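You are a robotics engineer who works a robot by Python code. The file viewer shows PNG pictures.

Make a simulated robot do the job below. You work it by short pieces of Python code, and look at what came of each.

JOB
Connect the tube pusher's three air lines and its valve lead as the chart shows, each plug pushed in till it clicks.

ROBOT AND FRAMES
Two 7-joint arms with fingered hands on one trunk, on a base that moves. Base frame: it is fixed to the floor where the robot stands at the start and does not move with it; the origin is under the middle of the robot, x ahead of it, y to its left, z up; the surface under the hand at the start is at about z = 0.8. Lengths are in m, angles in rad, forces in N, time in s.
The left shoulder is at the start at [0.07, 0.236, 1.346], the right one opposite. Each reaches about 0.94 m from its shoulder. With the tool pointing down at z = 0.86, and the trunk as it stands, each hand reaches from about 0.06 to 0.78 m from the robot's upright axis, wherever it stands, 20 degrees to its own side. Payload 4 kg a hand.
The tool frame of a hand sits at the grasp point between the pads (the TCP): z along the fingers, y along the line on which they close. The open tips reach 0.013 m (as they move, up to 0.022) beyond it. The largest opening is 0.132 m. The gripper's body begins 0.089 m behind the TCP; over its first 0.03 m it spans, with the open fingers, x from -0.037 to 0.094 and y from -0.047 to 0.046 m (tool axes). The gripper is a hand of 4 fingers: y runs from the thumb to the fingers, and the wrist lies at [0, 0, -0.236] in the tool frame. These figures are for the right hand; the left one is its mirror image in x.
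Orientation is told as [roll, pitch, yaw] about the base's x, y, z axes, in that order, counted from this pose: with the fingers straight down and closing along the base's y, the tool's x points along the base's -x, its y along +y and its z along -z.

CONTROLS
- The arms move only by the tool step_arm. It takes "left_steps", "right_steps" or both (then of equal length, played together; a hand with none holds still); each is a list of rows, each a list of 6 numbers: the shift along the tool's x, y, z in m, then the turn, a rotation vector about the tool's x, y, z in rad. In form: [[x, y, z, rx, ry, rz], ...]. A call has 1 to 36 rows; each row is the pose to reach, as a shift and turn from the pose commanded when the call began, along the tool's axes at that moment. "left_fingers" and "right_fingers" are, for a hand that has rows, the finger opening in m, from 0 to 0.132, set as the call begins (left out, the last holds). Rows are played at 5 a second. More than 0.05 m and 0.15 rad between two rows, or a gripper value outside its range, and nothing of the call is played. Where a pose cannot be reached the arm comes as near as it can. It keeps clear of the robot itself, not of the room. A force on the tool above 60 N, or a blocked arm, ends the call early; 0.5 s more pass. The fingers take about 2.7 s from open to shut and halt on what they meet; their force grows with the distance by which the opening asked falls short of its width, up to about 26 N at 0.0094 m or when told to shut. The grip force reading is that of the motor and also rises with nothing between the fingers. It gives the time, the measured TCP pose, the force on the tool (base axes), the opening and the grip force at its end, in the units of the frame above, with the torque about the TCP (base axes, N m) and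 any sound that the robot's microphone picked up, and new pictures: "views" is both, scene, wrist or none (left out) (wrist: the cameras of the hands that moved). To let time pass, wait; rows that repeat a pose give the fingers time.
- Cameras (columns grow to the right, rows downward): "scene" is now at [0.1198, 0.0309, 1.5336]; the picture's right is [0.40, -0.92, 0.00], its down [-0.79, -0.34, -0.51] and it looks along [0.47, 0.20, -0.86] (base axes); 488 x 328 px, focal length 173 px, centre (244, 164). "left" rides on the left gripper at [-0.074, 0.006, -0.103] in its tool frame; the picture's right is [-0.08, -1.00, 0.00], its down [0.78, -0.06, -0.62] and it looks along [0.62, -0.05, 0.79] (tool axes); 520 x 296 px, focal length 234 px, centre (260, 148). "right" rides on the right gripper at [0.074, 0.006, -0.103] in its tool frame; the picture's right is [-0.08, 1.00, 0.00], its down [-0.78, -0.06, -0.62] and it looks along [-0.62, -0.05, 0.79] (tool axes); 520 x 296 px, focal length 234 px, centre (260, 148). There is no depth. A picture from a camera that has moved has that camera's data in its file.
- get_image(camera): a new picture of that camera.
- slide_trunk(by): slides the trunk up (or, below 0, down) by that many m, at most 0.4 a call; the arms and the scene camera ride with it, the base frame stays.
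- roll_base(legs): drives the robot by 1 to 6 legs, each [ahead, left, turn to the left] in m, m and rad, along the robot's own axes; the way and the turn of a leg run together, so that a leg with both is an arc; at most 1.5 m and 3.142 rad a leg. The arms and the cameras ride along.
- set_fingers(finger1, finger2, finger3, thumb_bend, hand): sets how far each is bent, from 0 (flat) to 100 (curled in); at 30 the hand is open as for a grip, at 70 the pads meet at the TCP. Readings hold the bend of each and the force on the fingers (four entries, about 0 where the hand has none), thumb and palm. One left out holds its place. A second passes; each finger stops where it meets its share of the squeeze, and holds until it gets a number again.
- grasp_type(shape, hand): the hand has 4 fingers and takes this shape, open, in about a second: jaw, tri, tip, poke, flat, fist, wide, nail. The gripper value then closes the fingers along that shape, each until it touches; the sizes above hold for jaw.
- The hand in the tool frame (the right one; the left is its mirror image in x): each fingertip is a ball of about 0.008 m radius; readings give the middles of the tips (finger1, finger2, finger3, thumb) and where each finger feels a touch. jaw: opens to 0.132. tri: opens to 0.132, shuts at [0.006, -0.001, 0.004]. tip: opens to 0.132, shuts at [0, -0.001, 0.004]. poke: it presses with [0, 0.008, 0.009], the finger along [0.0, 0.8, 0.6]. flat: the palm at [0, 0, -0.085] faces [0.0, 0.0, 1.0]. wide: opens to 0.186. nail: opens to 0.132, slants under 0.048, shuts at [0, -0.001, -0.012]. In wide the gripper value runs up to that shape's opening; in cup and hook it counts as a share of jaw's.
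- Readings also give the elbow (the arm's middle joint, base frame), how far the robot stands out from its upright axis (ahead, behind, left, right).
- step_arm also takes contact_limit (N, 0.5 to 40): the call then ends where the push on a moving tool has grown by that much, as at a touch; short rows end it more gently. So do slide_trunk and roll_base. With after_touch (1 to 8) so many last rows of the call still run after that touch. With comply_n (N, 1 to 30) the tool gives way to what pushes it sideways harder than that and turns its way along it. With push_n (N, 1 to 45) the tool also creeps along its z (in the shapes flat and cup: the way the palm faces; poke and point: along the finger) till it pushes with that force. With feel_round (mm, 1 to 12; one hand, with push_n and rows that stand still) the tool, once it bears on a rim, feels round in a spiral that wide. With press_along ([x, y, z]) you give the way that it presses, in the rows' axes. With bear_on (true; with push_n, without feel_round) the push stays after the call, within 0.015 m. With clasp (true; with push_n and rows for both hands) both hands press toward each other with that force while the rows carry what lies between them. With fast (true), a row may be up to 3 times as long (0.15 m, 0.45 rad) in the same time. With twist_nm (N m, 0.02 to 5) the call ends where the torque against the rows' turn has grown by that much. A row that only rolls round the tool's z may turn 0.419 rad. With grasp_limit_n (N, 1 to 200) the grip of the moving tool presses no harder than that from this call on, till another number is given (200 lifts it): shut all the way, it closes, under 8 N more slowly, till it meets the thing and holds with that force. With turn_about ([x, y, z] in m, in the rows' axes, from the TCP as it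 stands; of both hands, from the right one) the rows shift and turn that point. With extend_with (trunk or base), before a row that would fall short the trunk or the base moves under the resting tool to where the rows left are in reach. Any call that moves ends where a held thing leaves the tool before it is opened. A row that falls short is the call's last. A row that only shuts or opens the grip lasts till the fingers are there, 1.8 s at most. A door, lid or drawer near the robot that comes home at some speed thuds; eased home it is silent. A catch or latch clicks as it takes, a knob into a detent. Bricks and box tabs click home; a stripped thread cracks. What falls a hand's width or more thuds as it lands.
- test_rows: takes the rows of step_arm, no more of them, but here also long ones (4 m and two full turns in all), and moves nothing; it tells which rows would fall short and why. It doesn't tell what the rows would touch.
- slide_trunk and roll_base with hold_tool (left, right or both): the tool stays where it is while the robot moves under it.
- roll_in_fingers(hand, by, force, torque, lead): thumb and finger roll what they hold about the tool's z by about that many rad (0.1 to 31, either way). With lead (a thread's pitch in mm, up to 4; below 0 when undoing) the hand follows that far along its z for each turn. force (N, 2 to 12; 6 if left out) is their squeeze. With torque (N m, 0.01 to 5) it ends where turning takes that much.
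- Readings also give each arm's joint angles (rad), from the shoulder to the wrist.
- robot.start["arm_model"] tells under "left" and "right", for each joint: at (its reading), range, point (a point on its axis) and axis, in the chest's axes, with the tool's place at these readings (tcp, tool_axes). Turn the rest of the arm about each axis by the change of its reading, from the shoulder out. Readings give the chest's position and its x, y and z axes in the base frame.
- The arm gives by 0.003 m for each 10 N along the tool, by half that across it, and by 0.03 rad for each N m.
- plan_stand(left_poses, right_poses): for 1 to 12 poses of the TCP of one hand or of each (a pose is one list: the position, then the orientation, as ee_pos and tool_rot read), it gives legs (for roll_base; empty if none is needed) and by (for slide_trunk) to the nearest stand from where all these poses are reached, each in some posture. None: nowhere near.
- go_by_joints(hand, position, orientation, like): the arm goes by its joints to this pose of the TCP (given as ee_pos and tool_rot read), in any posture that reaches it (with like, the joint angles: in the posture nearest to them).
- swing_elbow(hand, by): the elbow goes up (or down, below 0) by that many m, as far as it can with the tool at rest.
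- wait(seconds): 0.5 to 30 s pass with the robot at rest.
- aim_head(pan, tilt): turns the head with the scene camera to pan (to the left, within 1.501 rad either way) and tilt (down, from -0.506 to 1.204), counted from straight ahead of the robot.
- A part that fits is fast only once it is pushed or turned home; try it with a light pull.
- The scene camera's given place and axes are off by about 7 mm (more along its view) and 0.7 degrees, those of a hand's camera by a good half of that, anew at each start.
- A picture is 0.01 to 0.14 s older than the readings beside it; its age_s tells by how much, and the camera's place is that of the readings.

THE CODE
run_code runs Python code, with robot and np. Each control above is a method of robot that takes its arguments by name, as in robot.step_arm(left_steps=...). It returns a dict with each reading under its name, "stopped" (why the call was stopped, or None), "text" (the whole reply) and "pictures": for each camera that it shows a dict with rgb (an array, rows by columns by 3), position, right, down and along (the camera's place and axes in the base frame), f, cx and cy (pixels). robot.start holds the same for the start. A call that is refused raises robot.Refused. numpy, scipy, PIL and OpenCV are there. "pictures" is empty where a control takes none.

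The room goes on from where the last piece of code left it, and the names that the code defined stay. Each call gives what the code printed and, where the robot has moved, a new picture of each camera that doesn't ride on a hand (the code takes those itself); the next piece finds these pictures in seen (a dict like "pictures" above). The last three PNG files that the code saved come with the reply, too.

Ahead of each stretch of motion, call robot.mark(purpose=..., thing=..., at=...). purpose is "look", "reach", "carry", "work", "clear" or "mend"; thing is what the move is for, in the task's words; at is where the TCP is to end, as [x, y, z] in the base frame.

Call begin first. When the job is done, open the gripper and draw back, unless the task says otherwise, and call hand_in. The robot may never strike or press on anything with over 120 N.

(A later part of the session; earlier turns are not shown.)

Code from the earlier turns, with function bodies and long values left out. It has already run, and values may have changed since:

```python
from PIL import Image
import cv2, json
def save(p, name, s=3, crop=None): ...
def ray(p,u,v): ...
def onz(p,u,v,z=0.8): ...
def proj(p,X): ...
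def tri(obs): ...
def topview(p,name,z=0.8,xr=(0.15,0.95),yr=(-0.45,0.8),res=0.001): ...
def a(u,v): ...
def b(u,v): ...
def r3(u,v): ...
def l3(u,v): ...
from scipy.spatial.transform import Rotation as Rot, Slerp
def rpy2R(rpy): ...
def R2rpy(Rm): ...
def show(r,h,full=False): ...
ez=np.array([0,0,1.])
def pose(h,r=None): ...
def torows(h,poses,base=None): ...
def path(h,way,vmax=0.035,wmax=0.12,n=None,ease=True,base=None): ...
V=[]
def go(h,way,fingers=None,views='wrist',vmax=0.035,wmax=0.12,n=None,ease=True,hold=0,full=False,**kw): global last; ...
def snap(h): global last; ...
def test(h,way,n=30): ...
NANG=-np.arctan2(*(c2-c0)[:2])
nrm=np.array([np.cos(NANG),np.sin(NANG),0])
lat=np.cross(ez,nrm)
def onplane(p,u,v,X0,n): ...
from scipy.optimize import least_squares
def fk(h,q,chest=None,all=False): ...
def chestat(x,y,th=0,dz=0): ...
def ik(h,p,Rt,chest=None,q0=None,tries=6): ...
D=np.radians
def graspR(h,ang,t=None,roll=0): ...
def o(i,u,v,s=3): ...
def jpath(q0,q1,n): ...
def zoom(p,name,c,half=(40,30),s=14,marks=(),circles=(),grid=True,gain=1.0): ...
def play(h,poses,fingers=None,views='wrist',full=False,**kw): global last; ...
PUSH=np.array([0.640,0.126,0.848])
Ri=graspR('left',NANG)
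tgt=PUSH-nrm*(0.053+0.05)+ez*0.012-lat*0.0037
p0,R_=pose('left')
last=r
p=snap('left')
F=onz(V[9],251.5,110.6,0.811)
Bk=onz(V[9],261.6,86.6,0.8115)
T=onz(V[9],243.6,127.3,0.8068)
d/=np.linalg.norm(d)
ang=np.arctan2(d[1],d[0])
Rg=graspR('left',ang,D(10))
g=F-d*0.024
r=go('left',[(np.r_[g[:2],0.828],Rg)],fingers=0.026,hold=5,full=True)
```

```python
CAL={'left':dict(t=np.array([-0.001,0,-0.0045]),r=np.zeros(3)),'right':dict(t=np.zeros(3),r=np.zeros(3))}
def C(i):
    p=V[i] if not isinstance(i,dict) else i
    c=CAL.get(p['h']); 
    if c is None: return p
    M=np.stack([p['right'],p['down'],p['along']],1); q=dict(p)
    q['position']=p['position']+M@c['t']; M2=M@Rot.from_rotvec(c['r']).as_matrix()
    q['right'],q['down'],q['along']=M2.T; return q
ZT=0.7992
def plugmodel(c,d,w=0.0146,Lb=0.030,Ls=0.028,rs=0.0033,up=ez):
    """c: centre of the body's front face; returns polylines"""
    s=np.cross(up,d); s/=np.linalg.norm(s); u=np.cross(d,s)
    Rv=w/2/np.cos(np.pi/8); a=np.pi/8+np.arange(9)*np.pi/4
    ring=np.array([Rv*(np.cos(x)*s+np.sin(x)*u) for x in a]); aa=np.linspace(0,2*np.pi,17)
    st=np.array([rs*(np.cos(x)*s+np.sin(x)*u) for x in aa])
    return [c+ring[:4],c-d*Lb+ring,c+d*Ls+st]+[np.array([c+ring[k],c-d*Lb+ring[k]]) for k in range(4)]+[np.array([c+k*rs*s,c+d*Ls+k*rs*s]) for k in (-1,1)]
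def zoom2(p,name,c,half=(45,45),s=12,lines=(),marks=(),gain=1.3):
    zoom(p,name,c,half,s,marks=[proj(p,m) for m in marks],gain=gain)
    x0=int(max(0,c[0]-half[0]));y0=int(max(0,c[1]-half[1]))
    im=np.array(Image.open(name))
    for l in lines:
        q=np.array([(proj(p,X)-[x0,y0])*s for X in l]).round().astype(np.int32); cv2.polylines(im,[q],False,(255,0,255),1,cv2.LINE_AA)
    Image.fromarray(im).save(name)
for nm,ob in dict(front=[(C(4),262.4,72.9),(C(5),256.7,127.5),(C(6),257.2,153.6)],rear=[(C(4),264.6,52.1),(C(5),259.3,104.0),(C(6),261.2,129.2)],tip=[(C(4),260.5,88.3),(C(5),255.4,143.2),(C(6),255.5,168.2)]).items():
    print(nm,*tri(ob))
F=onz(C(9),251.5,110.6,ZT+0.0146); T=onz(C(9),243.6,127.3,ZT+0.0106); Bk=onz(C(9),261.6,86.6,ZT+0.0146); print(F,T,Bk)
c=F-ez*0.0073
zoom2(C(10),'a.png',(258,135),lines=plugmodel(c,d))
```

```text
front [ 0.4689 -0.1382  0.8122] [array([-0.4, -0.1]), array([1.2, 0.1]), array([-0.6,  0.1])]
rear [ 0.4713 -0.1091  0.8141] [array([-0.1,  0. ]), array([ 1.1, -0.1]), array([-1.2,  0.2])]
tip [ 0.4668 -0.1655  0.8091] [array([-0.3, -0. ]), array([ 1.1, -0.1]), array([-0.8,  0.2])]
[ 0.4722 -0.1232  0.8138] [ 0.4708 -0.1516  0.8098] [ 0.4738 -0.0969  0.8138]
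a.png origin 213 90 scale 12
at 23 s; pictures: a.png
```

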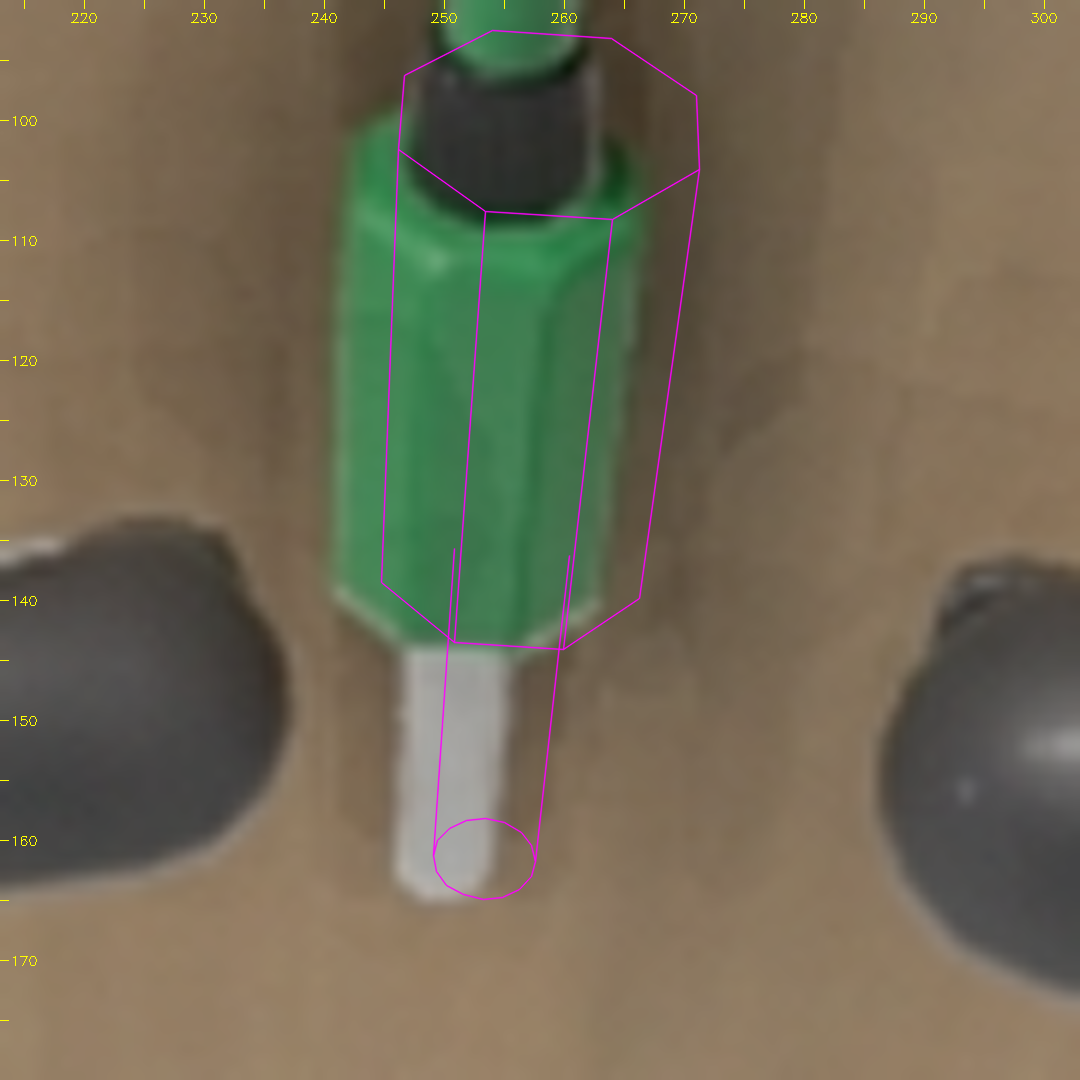

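```python
TILT=D(8)
PIN=np.array([0,-0.002,-0.011])
def plug_from(i,uvF,uvT,uvB,w=0.0146,rs=0.003):
    p=C(i); F=onz(p,*uvF,ZT+w); T=onz(p,*uvT,ZT+w/2+rs); Bk=onz(p,*uvB,ZT+w)
    d=(T-Bk)*[1,1,0]; d/=np.linalg.norm(d); ang=np.arctan2(d[1],d[0])
    print('front',F,'ang',np.degrees(ang),'body',(F-Bk)@d,'stem',(T-F)@d); return F,d,ang
def down_to(h,F,d,ang,back=0.020,fingers=None):
    Rg=graspR(h,ang); g=F-d*back-(Rg@PIN)*[1,1,0]
    p0,R_=pose(h); z1=ZT+0.011
    n=max(2,int(np.ceil((p0[2]-z1)/0.006)))
    sl=Slerp([0,1],Rot.from_matrix([R_,Rg]))
    ps=[]
    for k in range(1,n+1):
        s=min(1,1.6*k/n); ps.append((np.r_[p0[:2]+(g[:2]-p0[:2])*s,p0[2]+(z1-p0[2])*k/n],sl(s).as_matrix()))
    ps+=[(np.r_[g[:2],z],Rg) for z in np.arange(z1-0.003,ZT-0.009,-0.002)]
    return play(h,ps,fingers=fingers,contact_limit=3,full=True)
F,d,ang=plug_from(10,(251.2,144.2),(249.6,165.2),(254,112.5))
r=down_to('left',F,d,ang)
zoom2(C(len(V)-1),'a.png',(262,150),(68,50),lines=plugmodel(F-ez*0.0073,d,Lb=0.028,rs=0.003))
```

```text
front [ 0.4694 -0.1237  0.8138] ang -93.19810989356601 body 0.027083271958352462 stem 0.028389706042184718
t 25.5 stopped stopped in row 11 (left hand): the force on the tool changed by as much as was asked; the commanded pose now lies on the row's line, as far along as the tool got
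left pos [0.468, -0.1028, 0.7978] rot [0.003, 0.143, 1.514] F [-0.2, -0.4, 0.4] M [0.04, 0.02, -0.02] open 0.0265 grip 0.1
   q [1.126, -0.021, -1.703, 1.168, -1.143, -0.293, -0.508] elbow [0.38, 0.1978, 1.1913]
   tips [[-0.0227, 0.1039, -0.0121], [-0.0004, 0.0205, -0.0106], [0.0228, 0.1032, -0.0125], [-0.0003, -0.0234, -0.0113]] bend [0.0, 68.0, 1.0, 51.0] ff [0.8, 0.1, 0.0, 0.0, 0.2, 0.0]
  > left_touch: [[-0.0241, 0.1029, -0.0054], -, -, -]
  > left joints allow a turn about the tool's z of: [3.142, -4.189]
  > stopped in row 11 (left hand): the force on the tool changed by as much as was asked; the commanded pose now lies on the row's line, as far along as the tool got
   rows 12 miss [-0.0004  0.0024  0.0066]
   view 11
a.png origin 194 100 scale 12
at 25 s; pictures: scene, a.png
```

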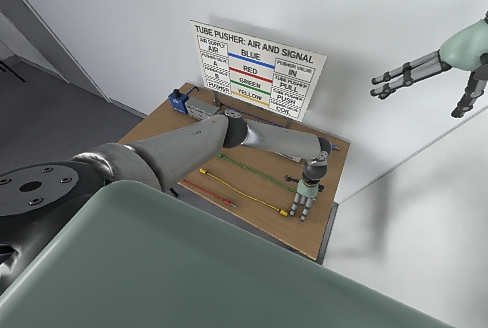

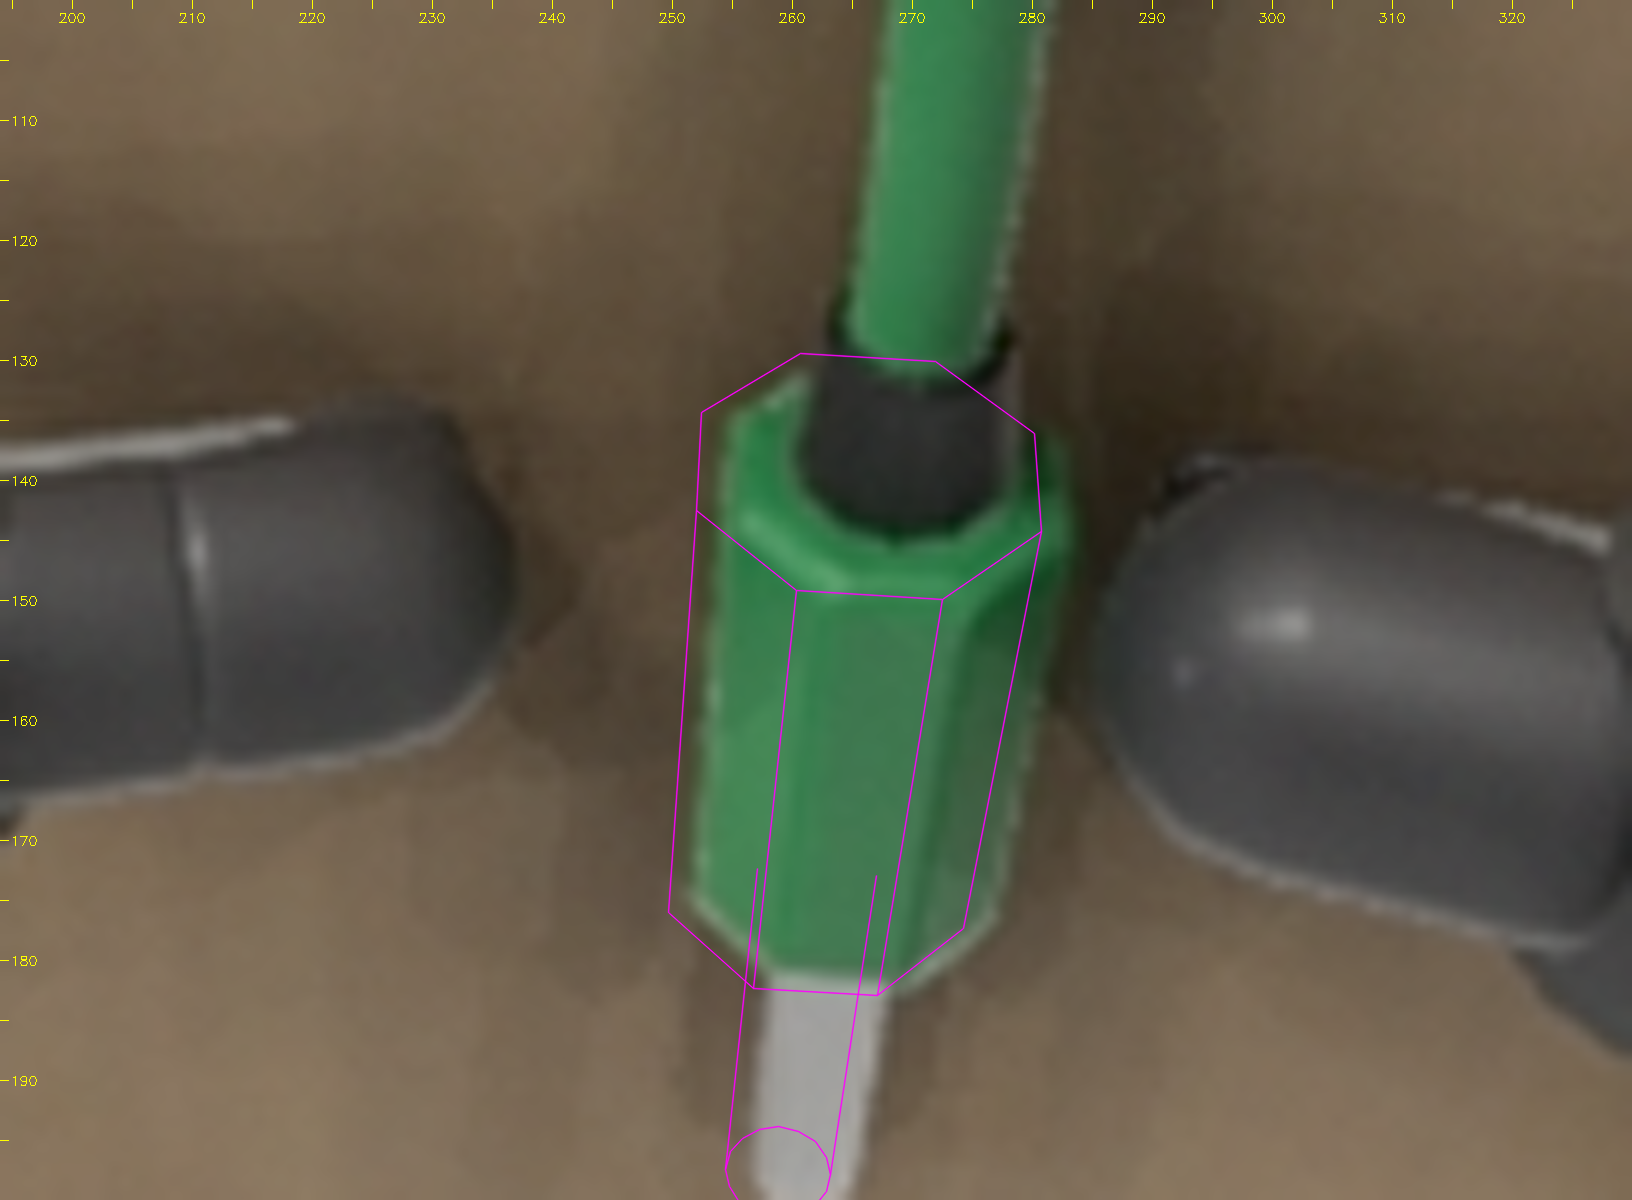

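```python
def raw(h,rows,fingers=None,views='wrist',full=True,**kw):
    global last
    args={h+'_steps':[list(map(float,x)) for x in rows],'views':views,**kw}
    if fingers is not None: args[h+'_fingers']=fingers
    r=robot.step_arm(**args); last=r; show(r,h,full)
    if h in r['pictures']:
        p=r['pictures'][h]; p['tcp']=pose(h); p['h']=h; V.append(p); print('   view',len(V)-1)
    return r
r=raw('left',[[0.002,-0.002,-0.0003,0,0,0]]*3,push_n=3)
r=raw('left',[[0]*6]*8,fingers=0.0,push_n=3,grasp_limit_n=5)
zoom(V[-1],'a.png',(262,160),(68,50),12,gain=1.3)
```

```text
t 26.6 stopped None
left pos [0.4691, -0.1051, 0.7973] rot [0.008, 0.141, 1.51] F [-0.7, -0.3, 2.7] M [0.07, 0.18, -0.06] open 0.0264 grip 0.0
   q [1.126, -0.03, -1.703, 1.154, -1.145, -0.286, -0.513] elbow [0.38, 0.1919, 1.1939]
   tips [[-0.0231, 0.102, -0.0107], [-0.0004, 0.0205, -0.0106], [0.0228, 0.1032, -0.0125], [-0.0003, -0.0234, -0.0113]] bend [1.0, 68.0, 1.0, 51.0] ff [2.0, 0.0, 0.0, 0.0, 0.5, 0.1]
  > left_touch: [[-0.0245, 0.1027, -0.0047], -, -, [-0.0057, -0.0162, -0.0029]]
  > left joints allow a turn about the tool's z of: [3.142, -4.189]
   view 12
t 29.1 stopped None
left pos [0.4677, -0.1042, 0.8007] rot [0.02, 0.141, 1.515] F [-2.1, 0.0, 4.2] M [0.1, 0.52, 0.05] open 0.0113 grip 5.2
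   q [1.131, -0.031, -1.696, 1.148, -1.159, -0.274, -0.511] elbow [0.3806, 0.1943, 1.197]
   tips [[-0.0236, 0.0961, -0.0059], [-0.0006, 0.0137, -0.0109], [0.0236, 0.0892, -0.0006], [-0.0004, -0.0158, -0.013]] bend [7.0, 72.0, 14.0, 56.0] ff [4.7, 3.9, 0.6, 0.0, 3.9, 0.1]
  > left_touch: [[-0.0237, 0.0963, -0.0009], [-0.0004, 0.0072, -0.0108], [0.0218, 0.089, 0.0059], [-0.0002, -0.0074, -0.0129]]
  > left joints allow a turn about the tool's z of: [3.142, -4.189]
   view 13
a.png origin 194 110 scale 12
at 29 s; pictures: scene, a.png
```

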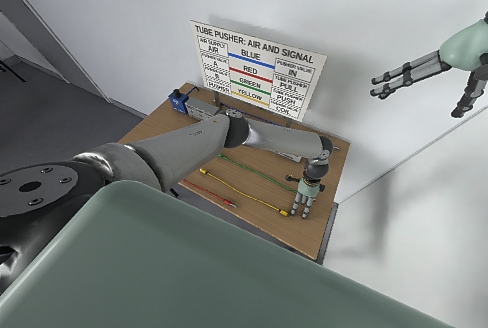

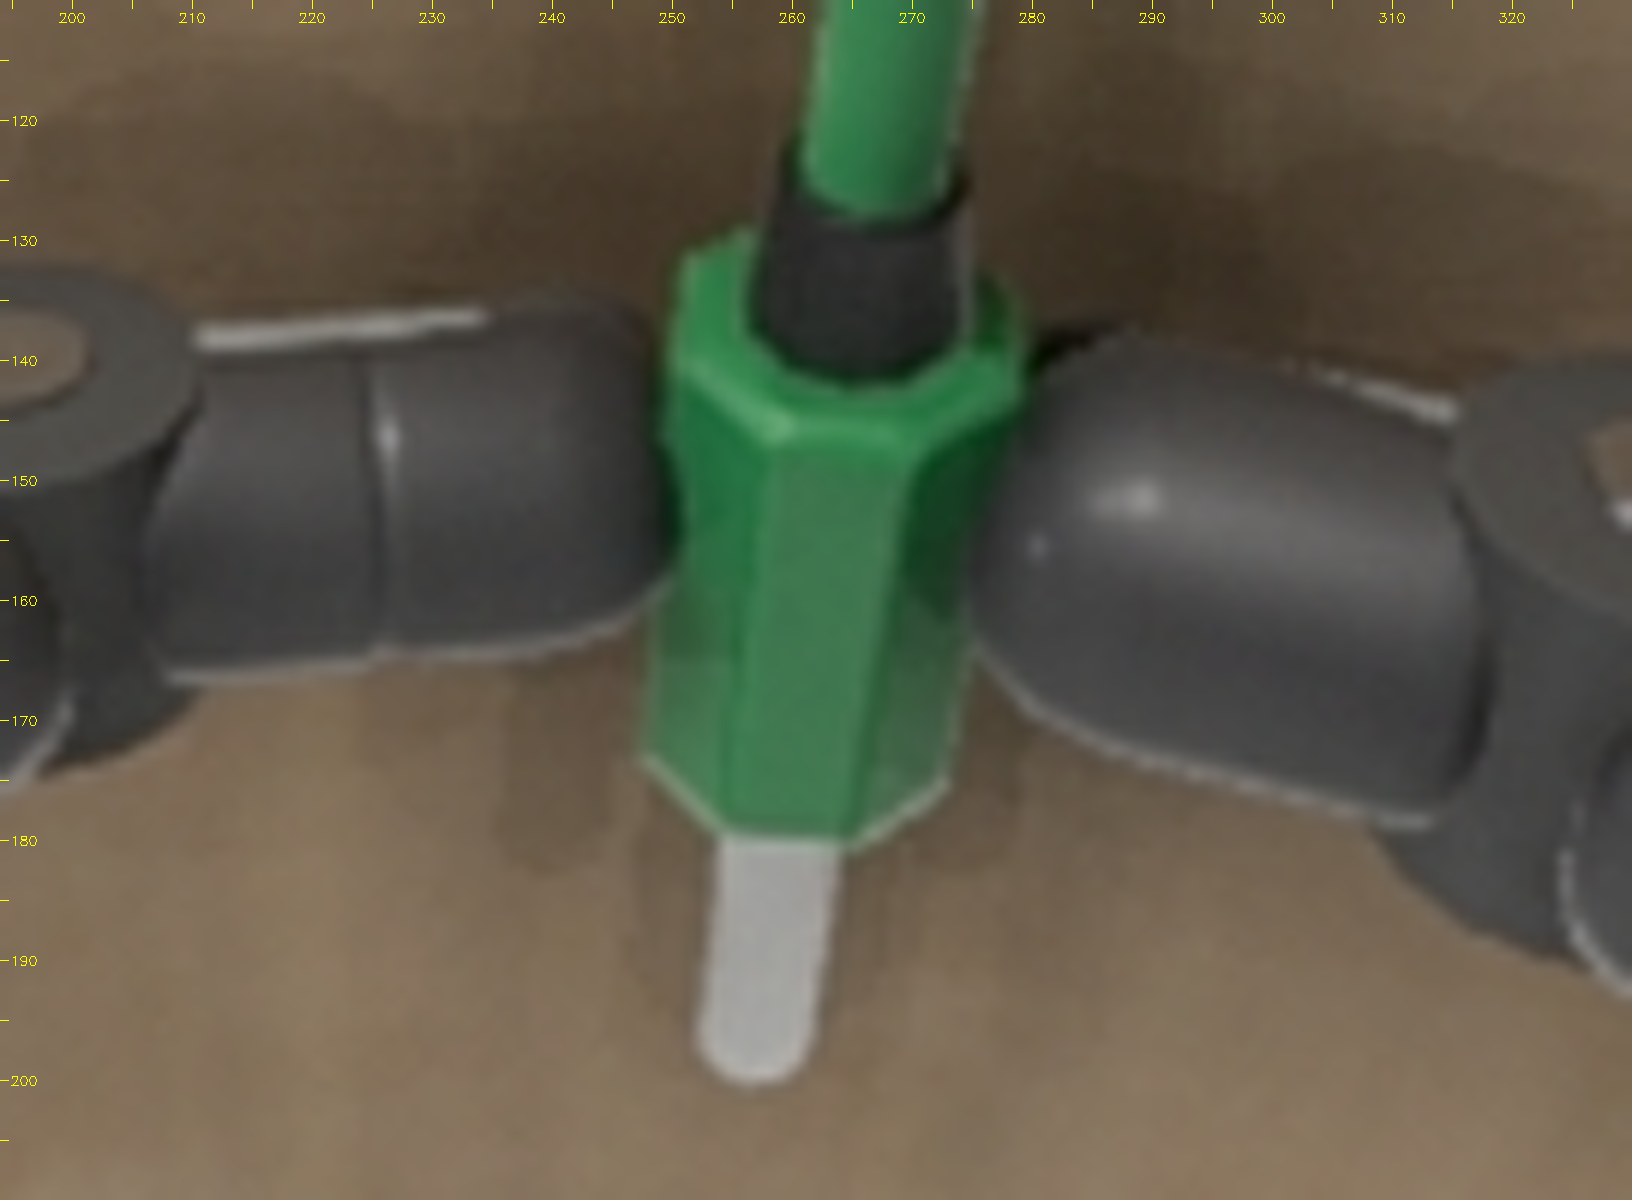

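```python
robot.mark(purpose='carry',thing='green air line plug to TUBE PUSHER PUSH',at=list(map(float,PUSH-nrm*0.052-ez*0.01)))
p0,R_=pose('left'); Rg=graspR('left',ang)
r=play('left',[(p0+ez*z,Rg) for z in (0.006,0.014,0.022,0.030,0.036)],full=True)
zoom(V[-1],'a.png',(262,160),(68,50),12,gain=1.3)
```

```text
t 30.4 stopped None
left pos [0.4699, -0.1058, 0.8341] rot [-0.021, 0.142, 1.51] F [0.7, 0.5, 0.2] M [0.0, 0.0, -0.02] open 0.0107 grip 5.2
   q [1.173, 0.002, -1.663, 1.272, -1.211, -0.319, -0.428] elbow [0.3908, 0.2042, 1.211]
   tips [[-0.0234, 0.0892, -0.0008], [0.0006, 0.0114, -0.011], [0.0236, 0.0877, -0.0006], [-0.0004, -0.0158, -0.013]] bend [14.0, 73.0, 15.0, 56.0] ff [0.1, 2.9, 0.1, 0.0, 2.9, 0.0]
  > left_touch: [-, [-0.0013, 0.006, -0.0066], -, [-0.0008, -0.0092, -0.0066]]
  > left joints allow a turn about the tool's z of: [3.142, -3.665]
   rows 5 miss [ 0.0022 -0.0016 -0.0026]
   view 14
a.png origin 194 110 scale 12
at 31 s; pictures: scene, a.png
```

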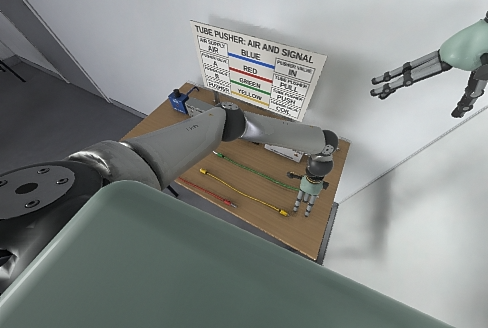

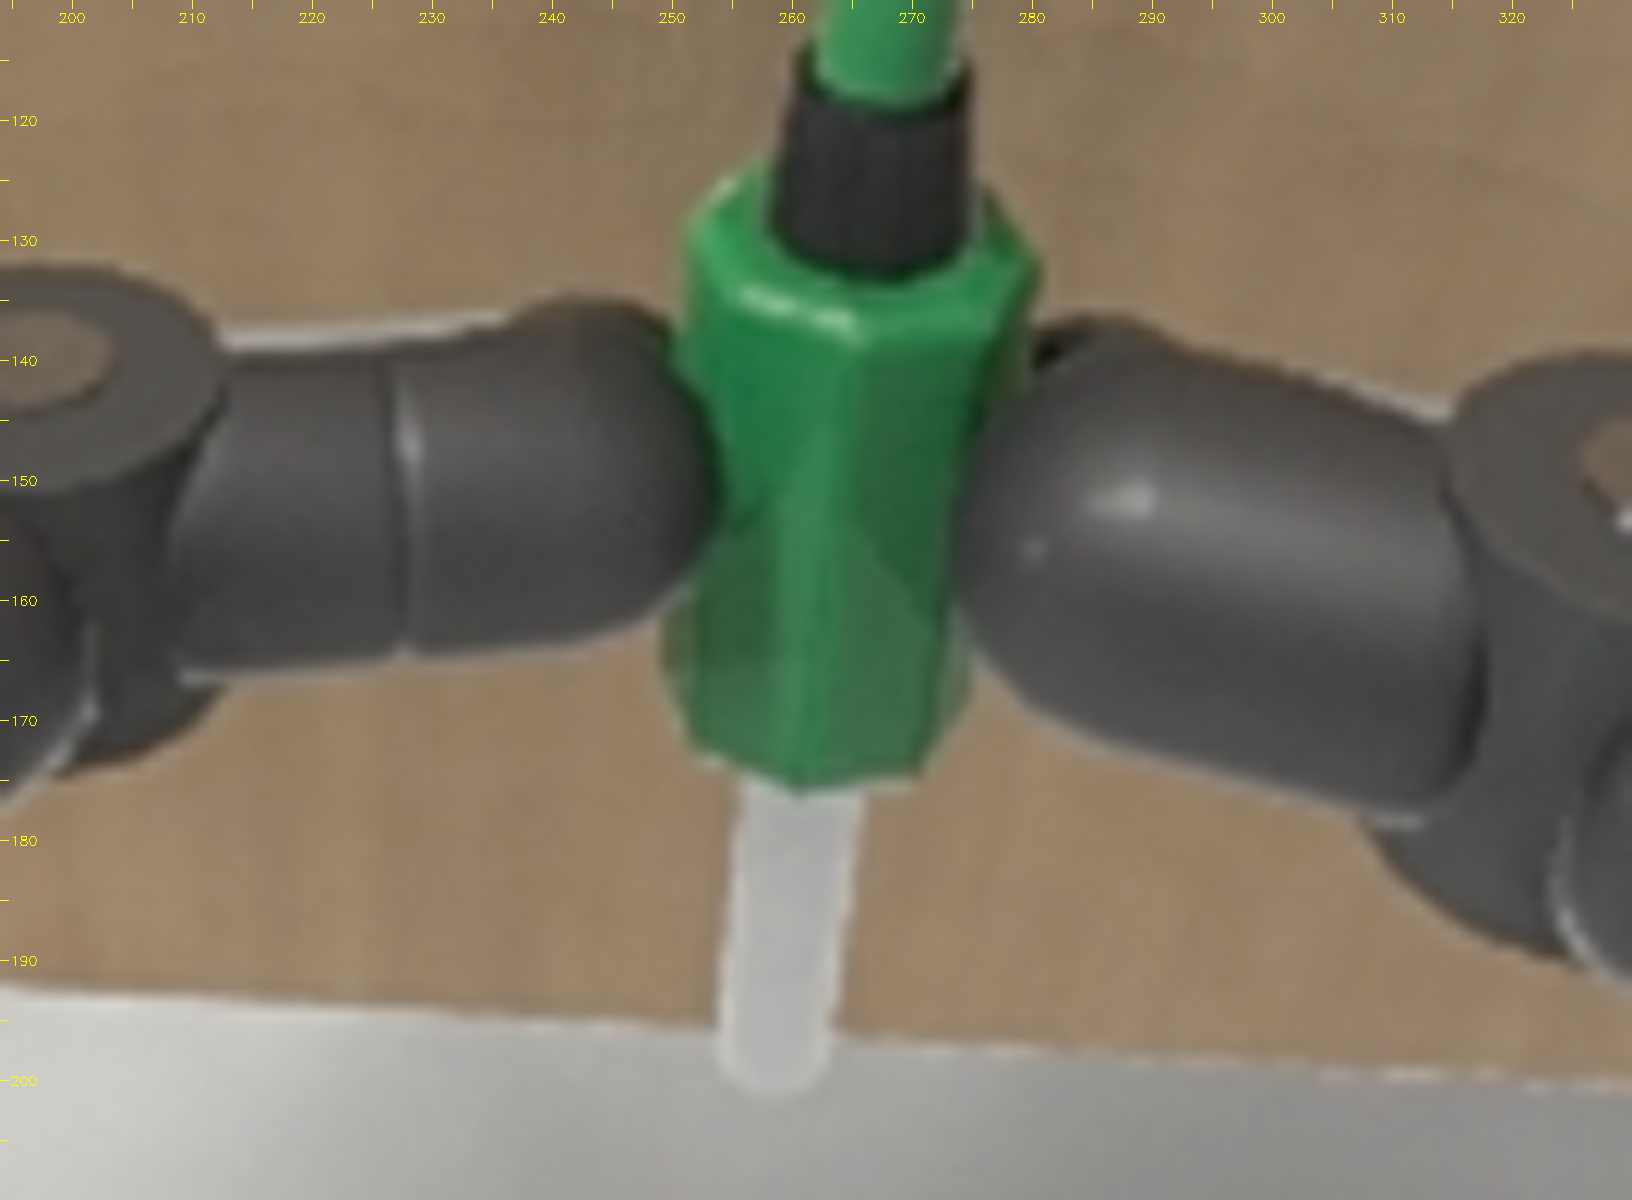

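```python
TILT=0
Ri=graspR('left',NANG,0)
tgt=PUSH-nrm*(0.050+0.045)-ez*0.004-lat*0.0016
p0,R_=pose('left')
r=go('left',[(np.array([0.497,0.0,0.85]),graspR('left',D(-52),D(4))),(tgt,Ri)],fingers=0.0,grasp_limit_n=14,vmax=0.025,wmax=0.10,full=True)
save(V[-1],'a.png',3)
```

```text
t 34.5 stopped None
left pos [0.5422, 0.1341, 0.8464] rot [-0.002, -0.001, 3.065] F [-0.3, -0.1, -0.2] M [0.03, -0.03, 0.01] open 0.0082 grip 14.2
   q [1.264, 0.435, -1.669, 1.386, -1.292, -0.236, 0.857] elbow [0.3824, 0.3522, 1.2418]
   tips [[-0.0234, 0.0892, -0.0008], [0.0006, 0.0114, -0.011], [0.0232, 0.0845, 0.0022], [0.0, -0.0154, -0.0121]] bend [14.0, 73.0, 20.0, 57.0] ff [0.0, 11.2, 0.0, 0.0, 11.3, 0.0]
  > left_touch: [-, [-0.001, 0.0058, -0.0047], -, [-0.0006, -0.0074, -0.0062]]
  > left joints allow a turn about the tool's z of: [4.189, -2.269]
   rows 18 miss [-0.003   0.0019  0.0024]
   view 15
at 35 s; pictures: scene, a.png
```

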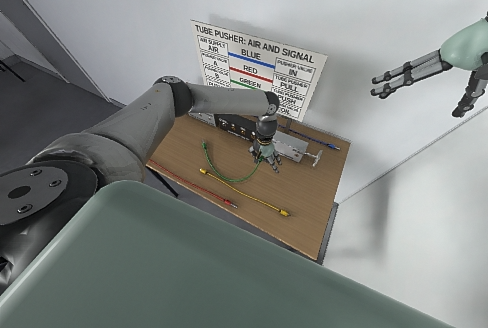

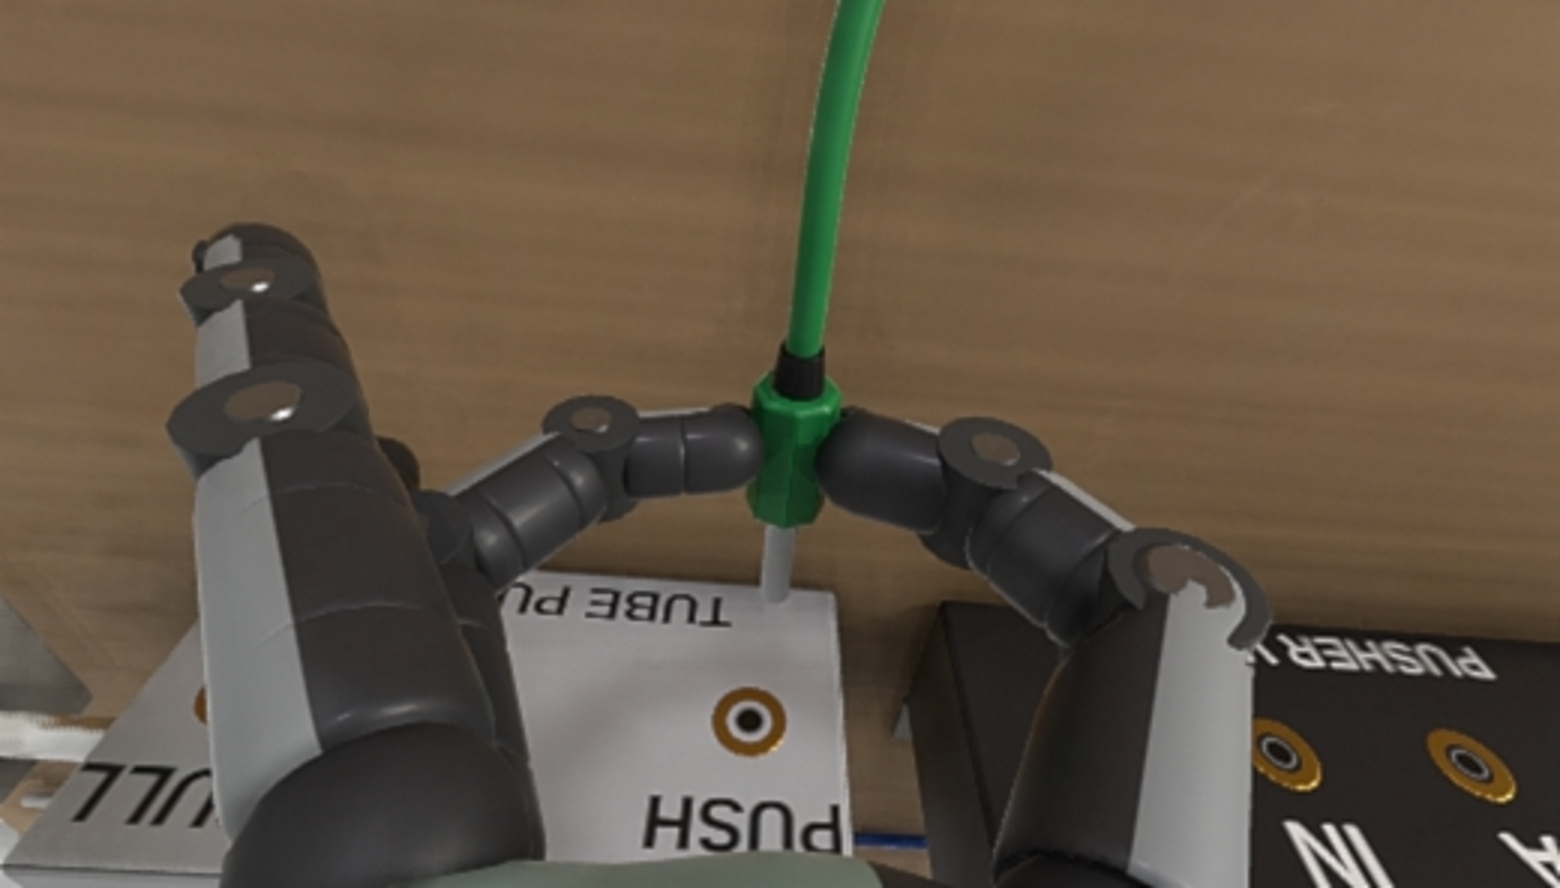

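```python
zoom(V[15],'a.png',(255,220),(45,35),16,gain=1.2)
zoom(V[15],'b.png',(262,160),(45,48),12,gain=1.3)
save(seen['scene'],'c.png',7,(150,90,350,230))
```

```text
a.png origin 210 185 scale 16
b.png origin 217 112 scale 12
at 35 s; pictures: a.png, b.png, c.png
```

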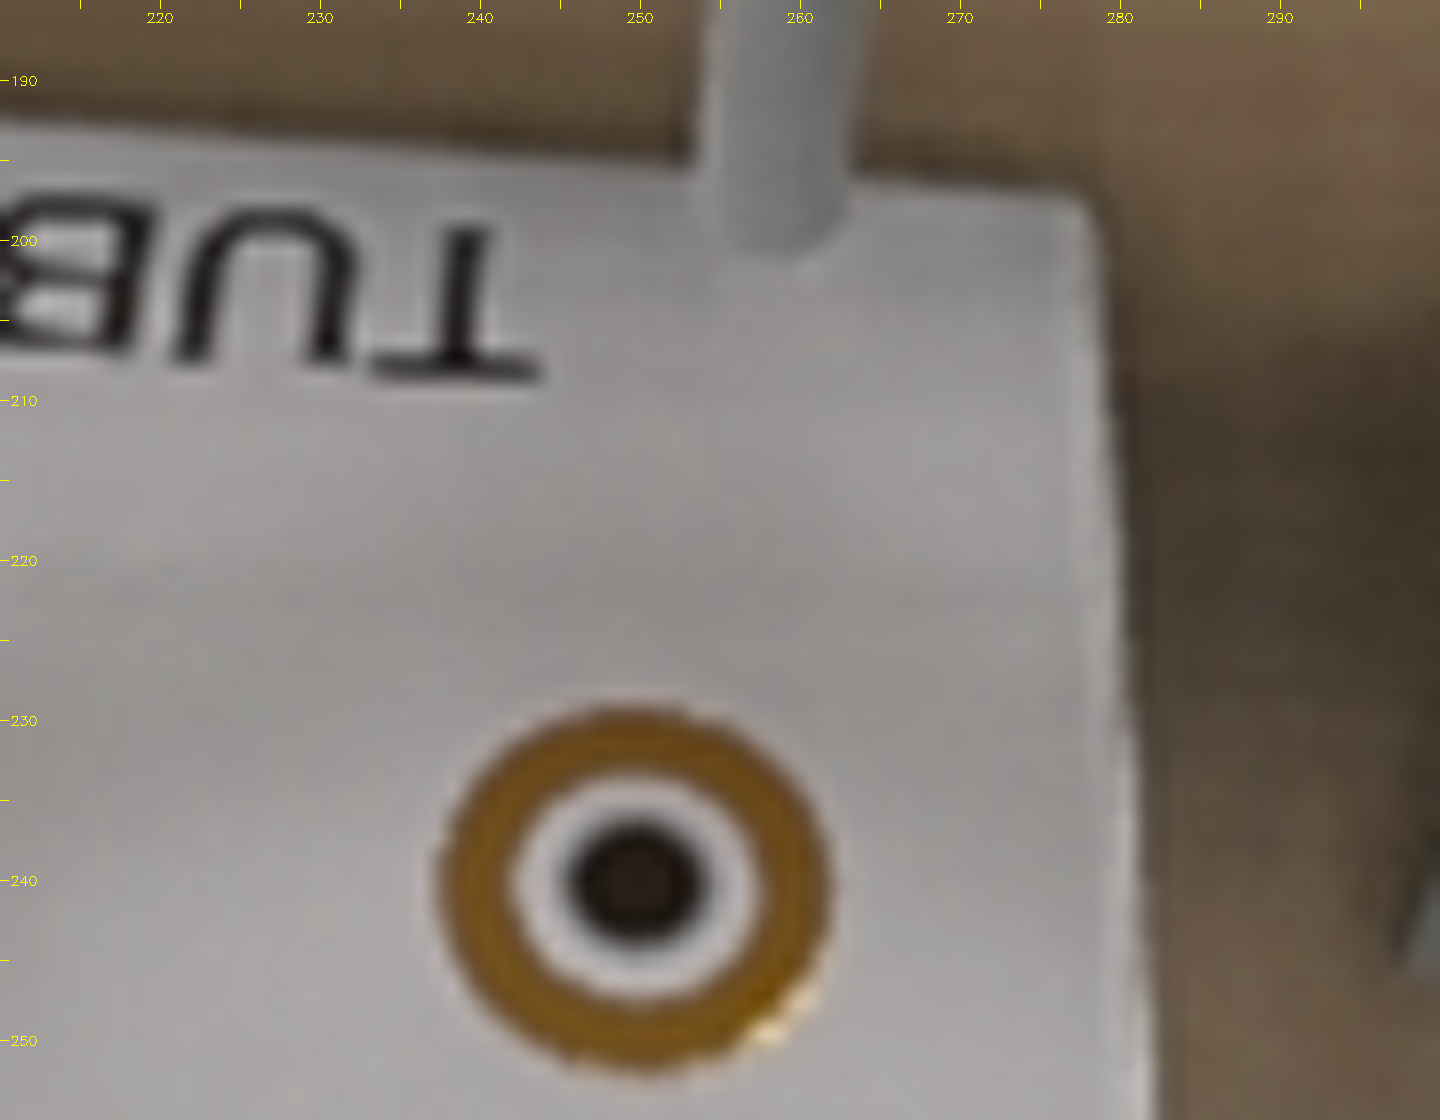

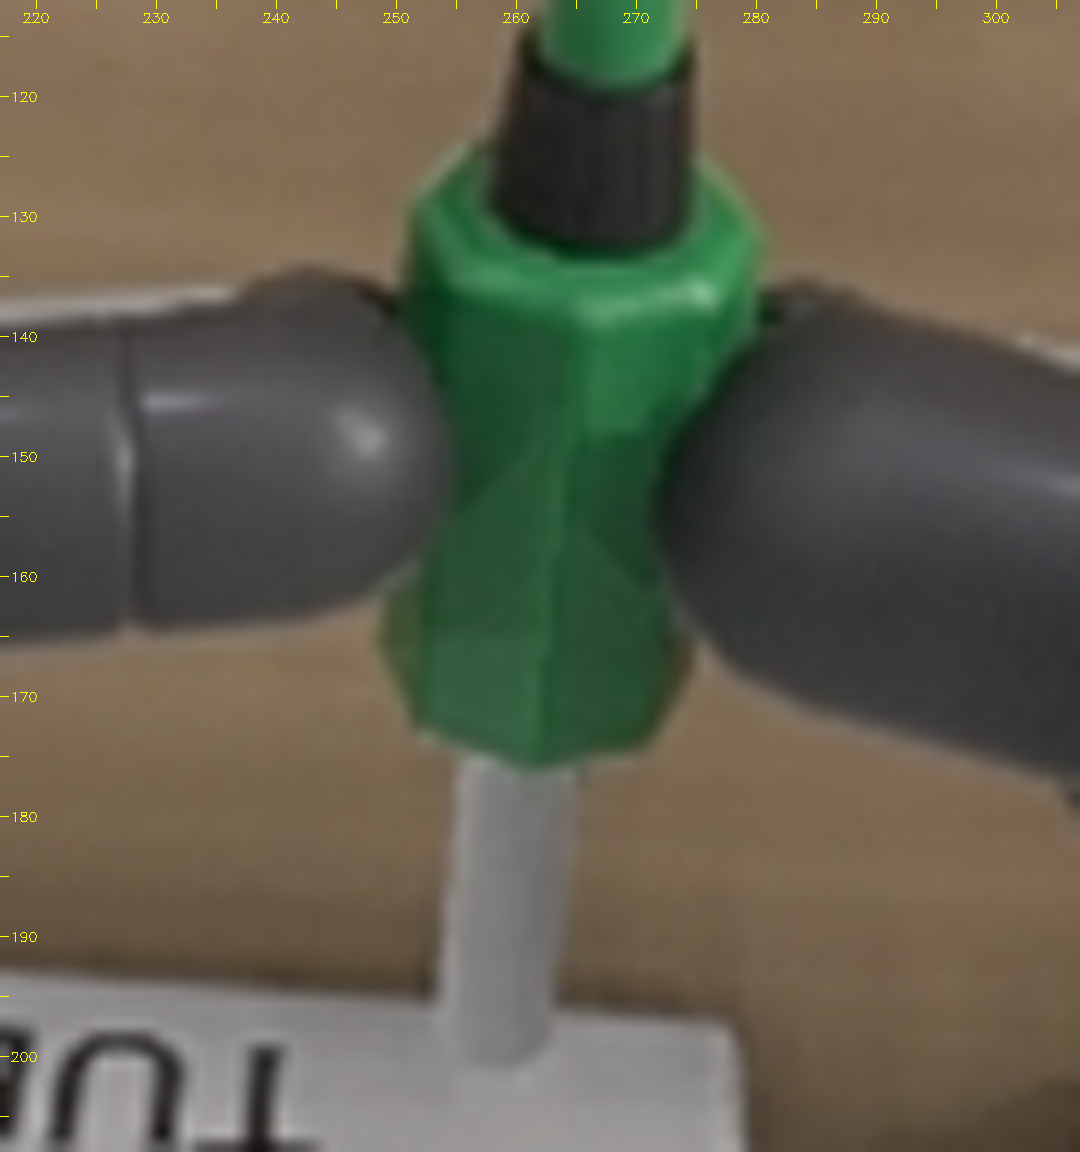

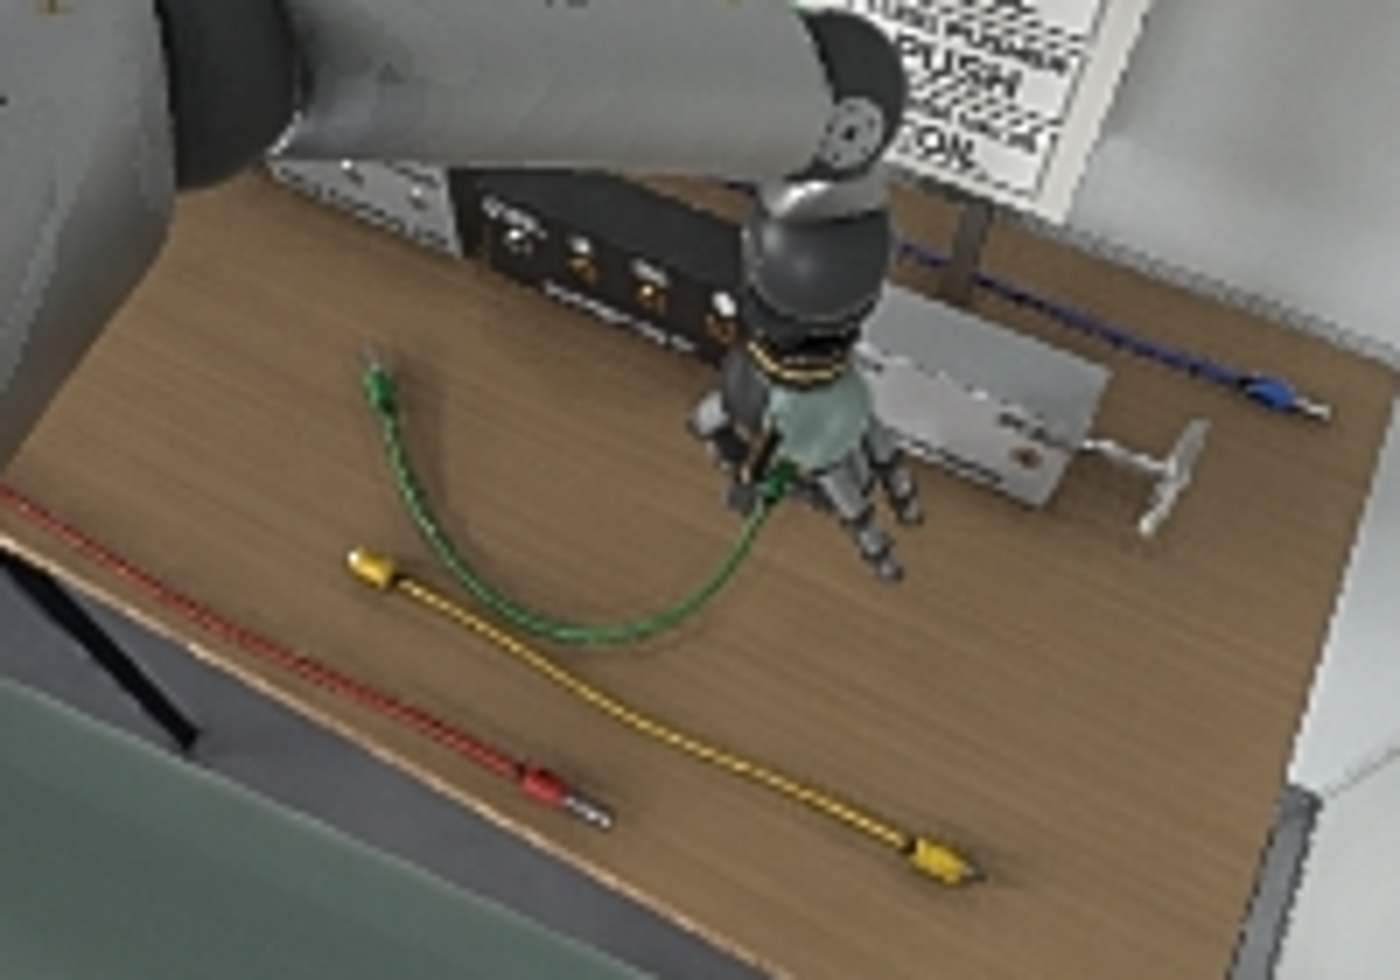

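```python
p=C(15); tp,tR=V[15]['tcp']
e0=onz(p,277.8,197.3,ZT); e1=onz(p,210,192.2,ZT); e2=onz(p,540/3,571/3,ZT); e3=onz(p,944/3,601/3,ZT); e4=onz(p,1555/3,641/3,ZT)
print(e0,e1,e2,e3,e4,'ang',np.degrees(np.arctan2(*(e4-e2)[:2])),np.degrees(np.arctan2(*(e0-e2)[:2])))
print('offs',[(e-e0)@nrm for e in (e1,e2,e3,e4)])
SP=onplane(p,249.8,240.3,e0,nrm); print('PUSH',SP,'ring dia',np.linalg.norm(onplane(p,237.3,239.5,e0,nrm)-onplane(p,262.2,241,e0,nrm)),np.linalg.norm(onplane(p,250,229,e0,nrm)-onplane(p,249.6,252.4,e0,nrm)))
print('IN',onplane(p,1278/3,752/3,e0,nrm),'A',onplane(p,1471/3,765/3,e0,nrm))
def toolcam(i):
    p=dict(C(i)); tp,tR=V[i]['tcp']; h=V[i]['h']
    sg=-1 if h=='left' else 1
    q=dict(p); q['position']=tR.T@(p['position']-tp)
    for k in ('right','down','along'): q[k]=tR.T@p[k]
    return q
# mean camera in tool frame
idx=[i for i in range(len(V)) if V[i]['h']=='left']
TC={}
def meancam(h):
    idx=[i for i in range(len(V)) if V[i]['h']==h]; q=toolcam(idx[-1])
    for k in ('position','right','down','along'): q[k]=np.mean([toolcam(i)[k] for i in idx],0)
    TC[h]=q; print(h,'cam',q['position'],np.std([toolcam(i)['position'] for i in idx],0)); return q
tc=meancam('left')
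def fitplug(tc,tipuv,frontuv,rearuv,pin,Lb=0.0275,Ls=0.028,w=0.0146,rs=0.003,top=None,sg=1):
    """tip: far top edge of stem; front/rear: middle of the body's top at its ends"""
    top=top or w/2/np.cos(np.pi/8)
    def mk(x):
        d=np.array([sg*np.cos(x[3])*np.cos(x[4]),np.sin(x[4])*np.cos(x[3]),-np.sin(x[3])]); u=np.array([0,0,-1.]); u=u-d*(u@d); u/=np.linalg.norm(u); return x[:3],d,u
    def f(x):
        c,d,u=mk(x); r=[]
        r+=list((proj(tc,c+d*Ls+u*rs)-tipuv)/0.4); r+=list((proj(tc,c+u*top)-frontuv)/0.5); r+=list((proj(tc,c-d*Lb+u*top)-rearuv)/0.7)
        q=c-d*(c[0]-pin[0])/d[0]; r+=[(q[1]-pin[1])/0.002,(q[2]-pin[2])/0.001]
        return r
    s=least_squares(f,[sg*0.02,pin[1],pin[2],0,0]); c,d,u=mk(s.x)
    print('front',c,'pitch up',np.degrees(s.x[3]).round(1),'yaw',np.degrees(s.x[4]).round(1),'tip',c+d*Ls,'res',np.round(s.fun,1)); return c,d,c+d*Ls
c,dd,tipT=fitplug(tc,(258.5,201.3),(261.6,176.2),(265.8,139),(0,-0.0009,-0.0058))
print('tip in base',tp+tR@tipT,'rel socket',[(tp+tR@tipT-SP)@a_ for a_ in (nrm,lat,ez)])
```

```text
[0.6489 0.1514 0.7992] [0.6413 0.0847 0.7992] [0.6386 0.056  0.7992] [0.6535 0.1889 0.7992] [0.6754 0.4101 0.7992] ang 5.930150085746959 6.129064286360883
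offs [np.float64(-0.0020324196007905563), np.float64(-0.0023380588229303463), np.float64(0.0015395813039397713), np.float64(0.005097853785334699)]
PUSH [0.6467 0.1251 0.8468] ring dia 0.020771269943264836 0.020965790829192258
IN [0.6592 0.2762 0.849 ] A [0.664  0.3333 0.8504]
left cam [-0.0767  0.0065 -0.1072] [0.0005 0.0009 0.0008]
front [ 0.0174 -0.0018 -0.005 ] pitch up -1.2 yaw -0.5 tip [ 0.0454 -0.002  -0.0044] res [-0.1 -0.6  0.1  1.6 -0.1 -1.1 -0.4  0.4]
tip in base [0.5876 0.1326 0.8508] rel socket [np.float64(-0.05950463082515602), np.float64(0.002600671955982359), np.float64(0.004032647150745139)]
at 35 s; pictures: none, as the robot has not moved
```

```python
NANG=D(-5.4); nrm=np.array([np.cos(NANG),np.sin(NANG),0]); lat=np.cross(ez,nrm)
Ri=graspR('left',NANG,D(1))
S0=np.array([0.644,0.1253,0.848])
tg=S0-nrm*0.012-Ri@tipT
r=go('left',[(tg,Ri)],vmax=0.015,full=True)
zoom(V[-1],'a.png',(258,205),(40,32),16,gain=1.2)
```

```text
t 36.0 stopped None
left pos [0.5873, 0.1284, 0.8411] rot [-0.004, 0.014, 3.044] F [1.0, 0.0, 0.0] M [-0.03, -0.02, -0.01] open 0.0082 grip 14.2
   q [1.279, 0.339, -1.682, 1.164, -1.258, -0.185, 0.717] elbow [0.3938, 0.3208, 1.2443]
   tips [[-0.0234, 0.0892, -0.0008], [0.0006, 0.0114, -0.011], [0.0232, 0.0845, 0.0022], [0.0, -0.0154, -0.0121]] bend [14.0, 73.0, 20.0, 57.0] ff [0.0, 11.2, 0.0, 0.0, 11.3, 0.0]
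  > left_touch: [-, [-0.0011, 0.0055, -0.0047], -, [-0.0011, -0.0076, -0.0063]]
  > left joints allow a turn about the tool's z of: [4.189, -2.443]
   rows 6 miss [ 0.0006 -0.0003 -0.0017]
   view 16
a.png origin 218 173 scale 16
at 36 s; pictures: scene, a.png
```

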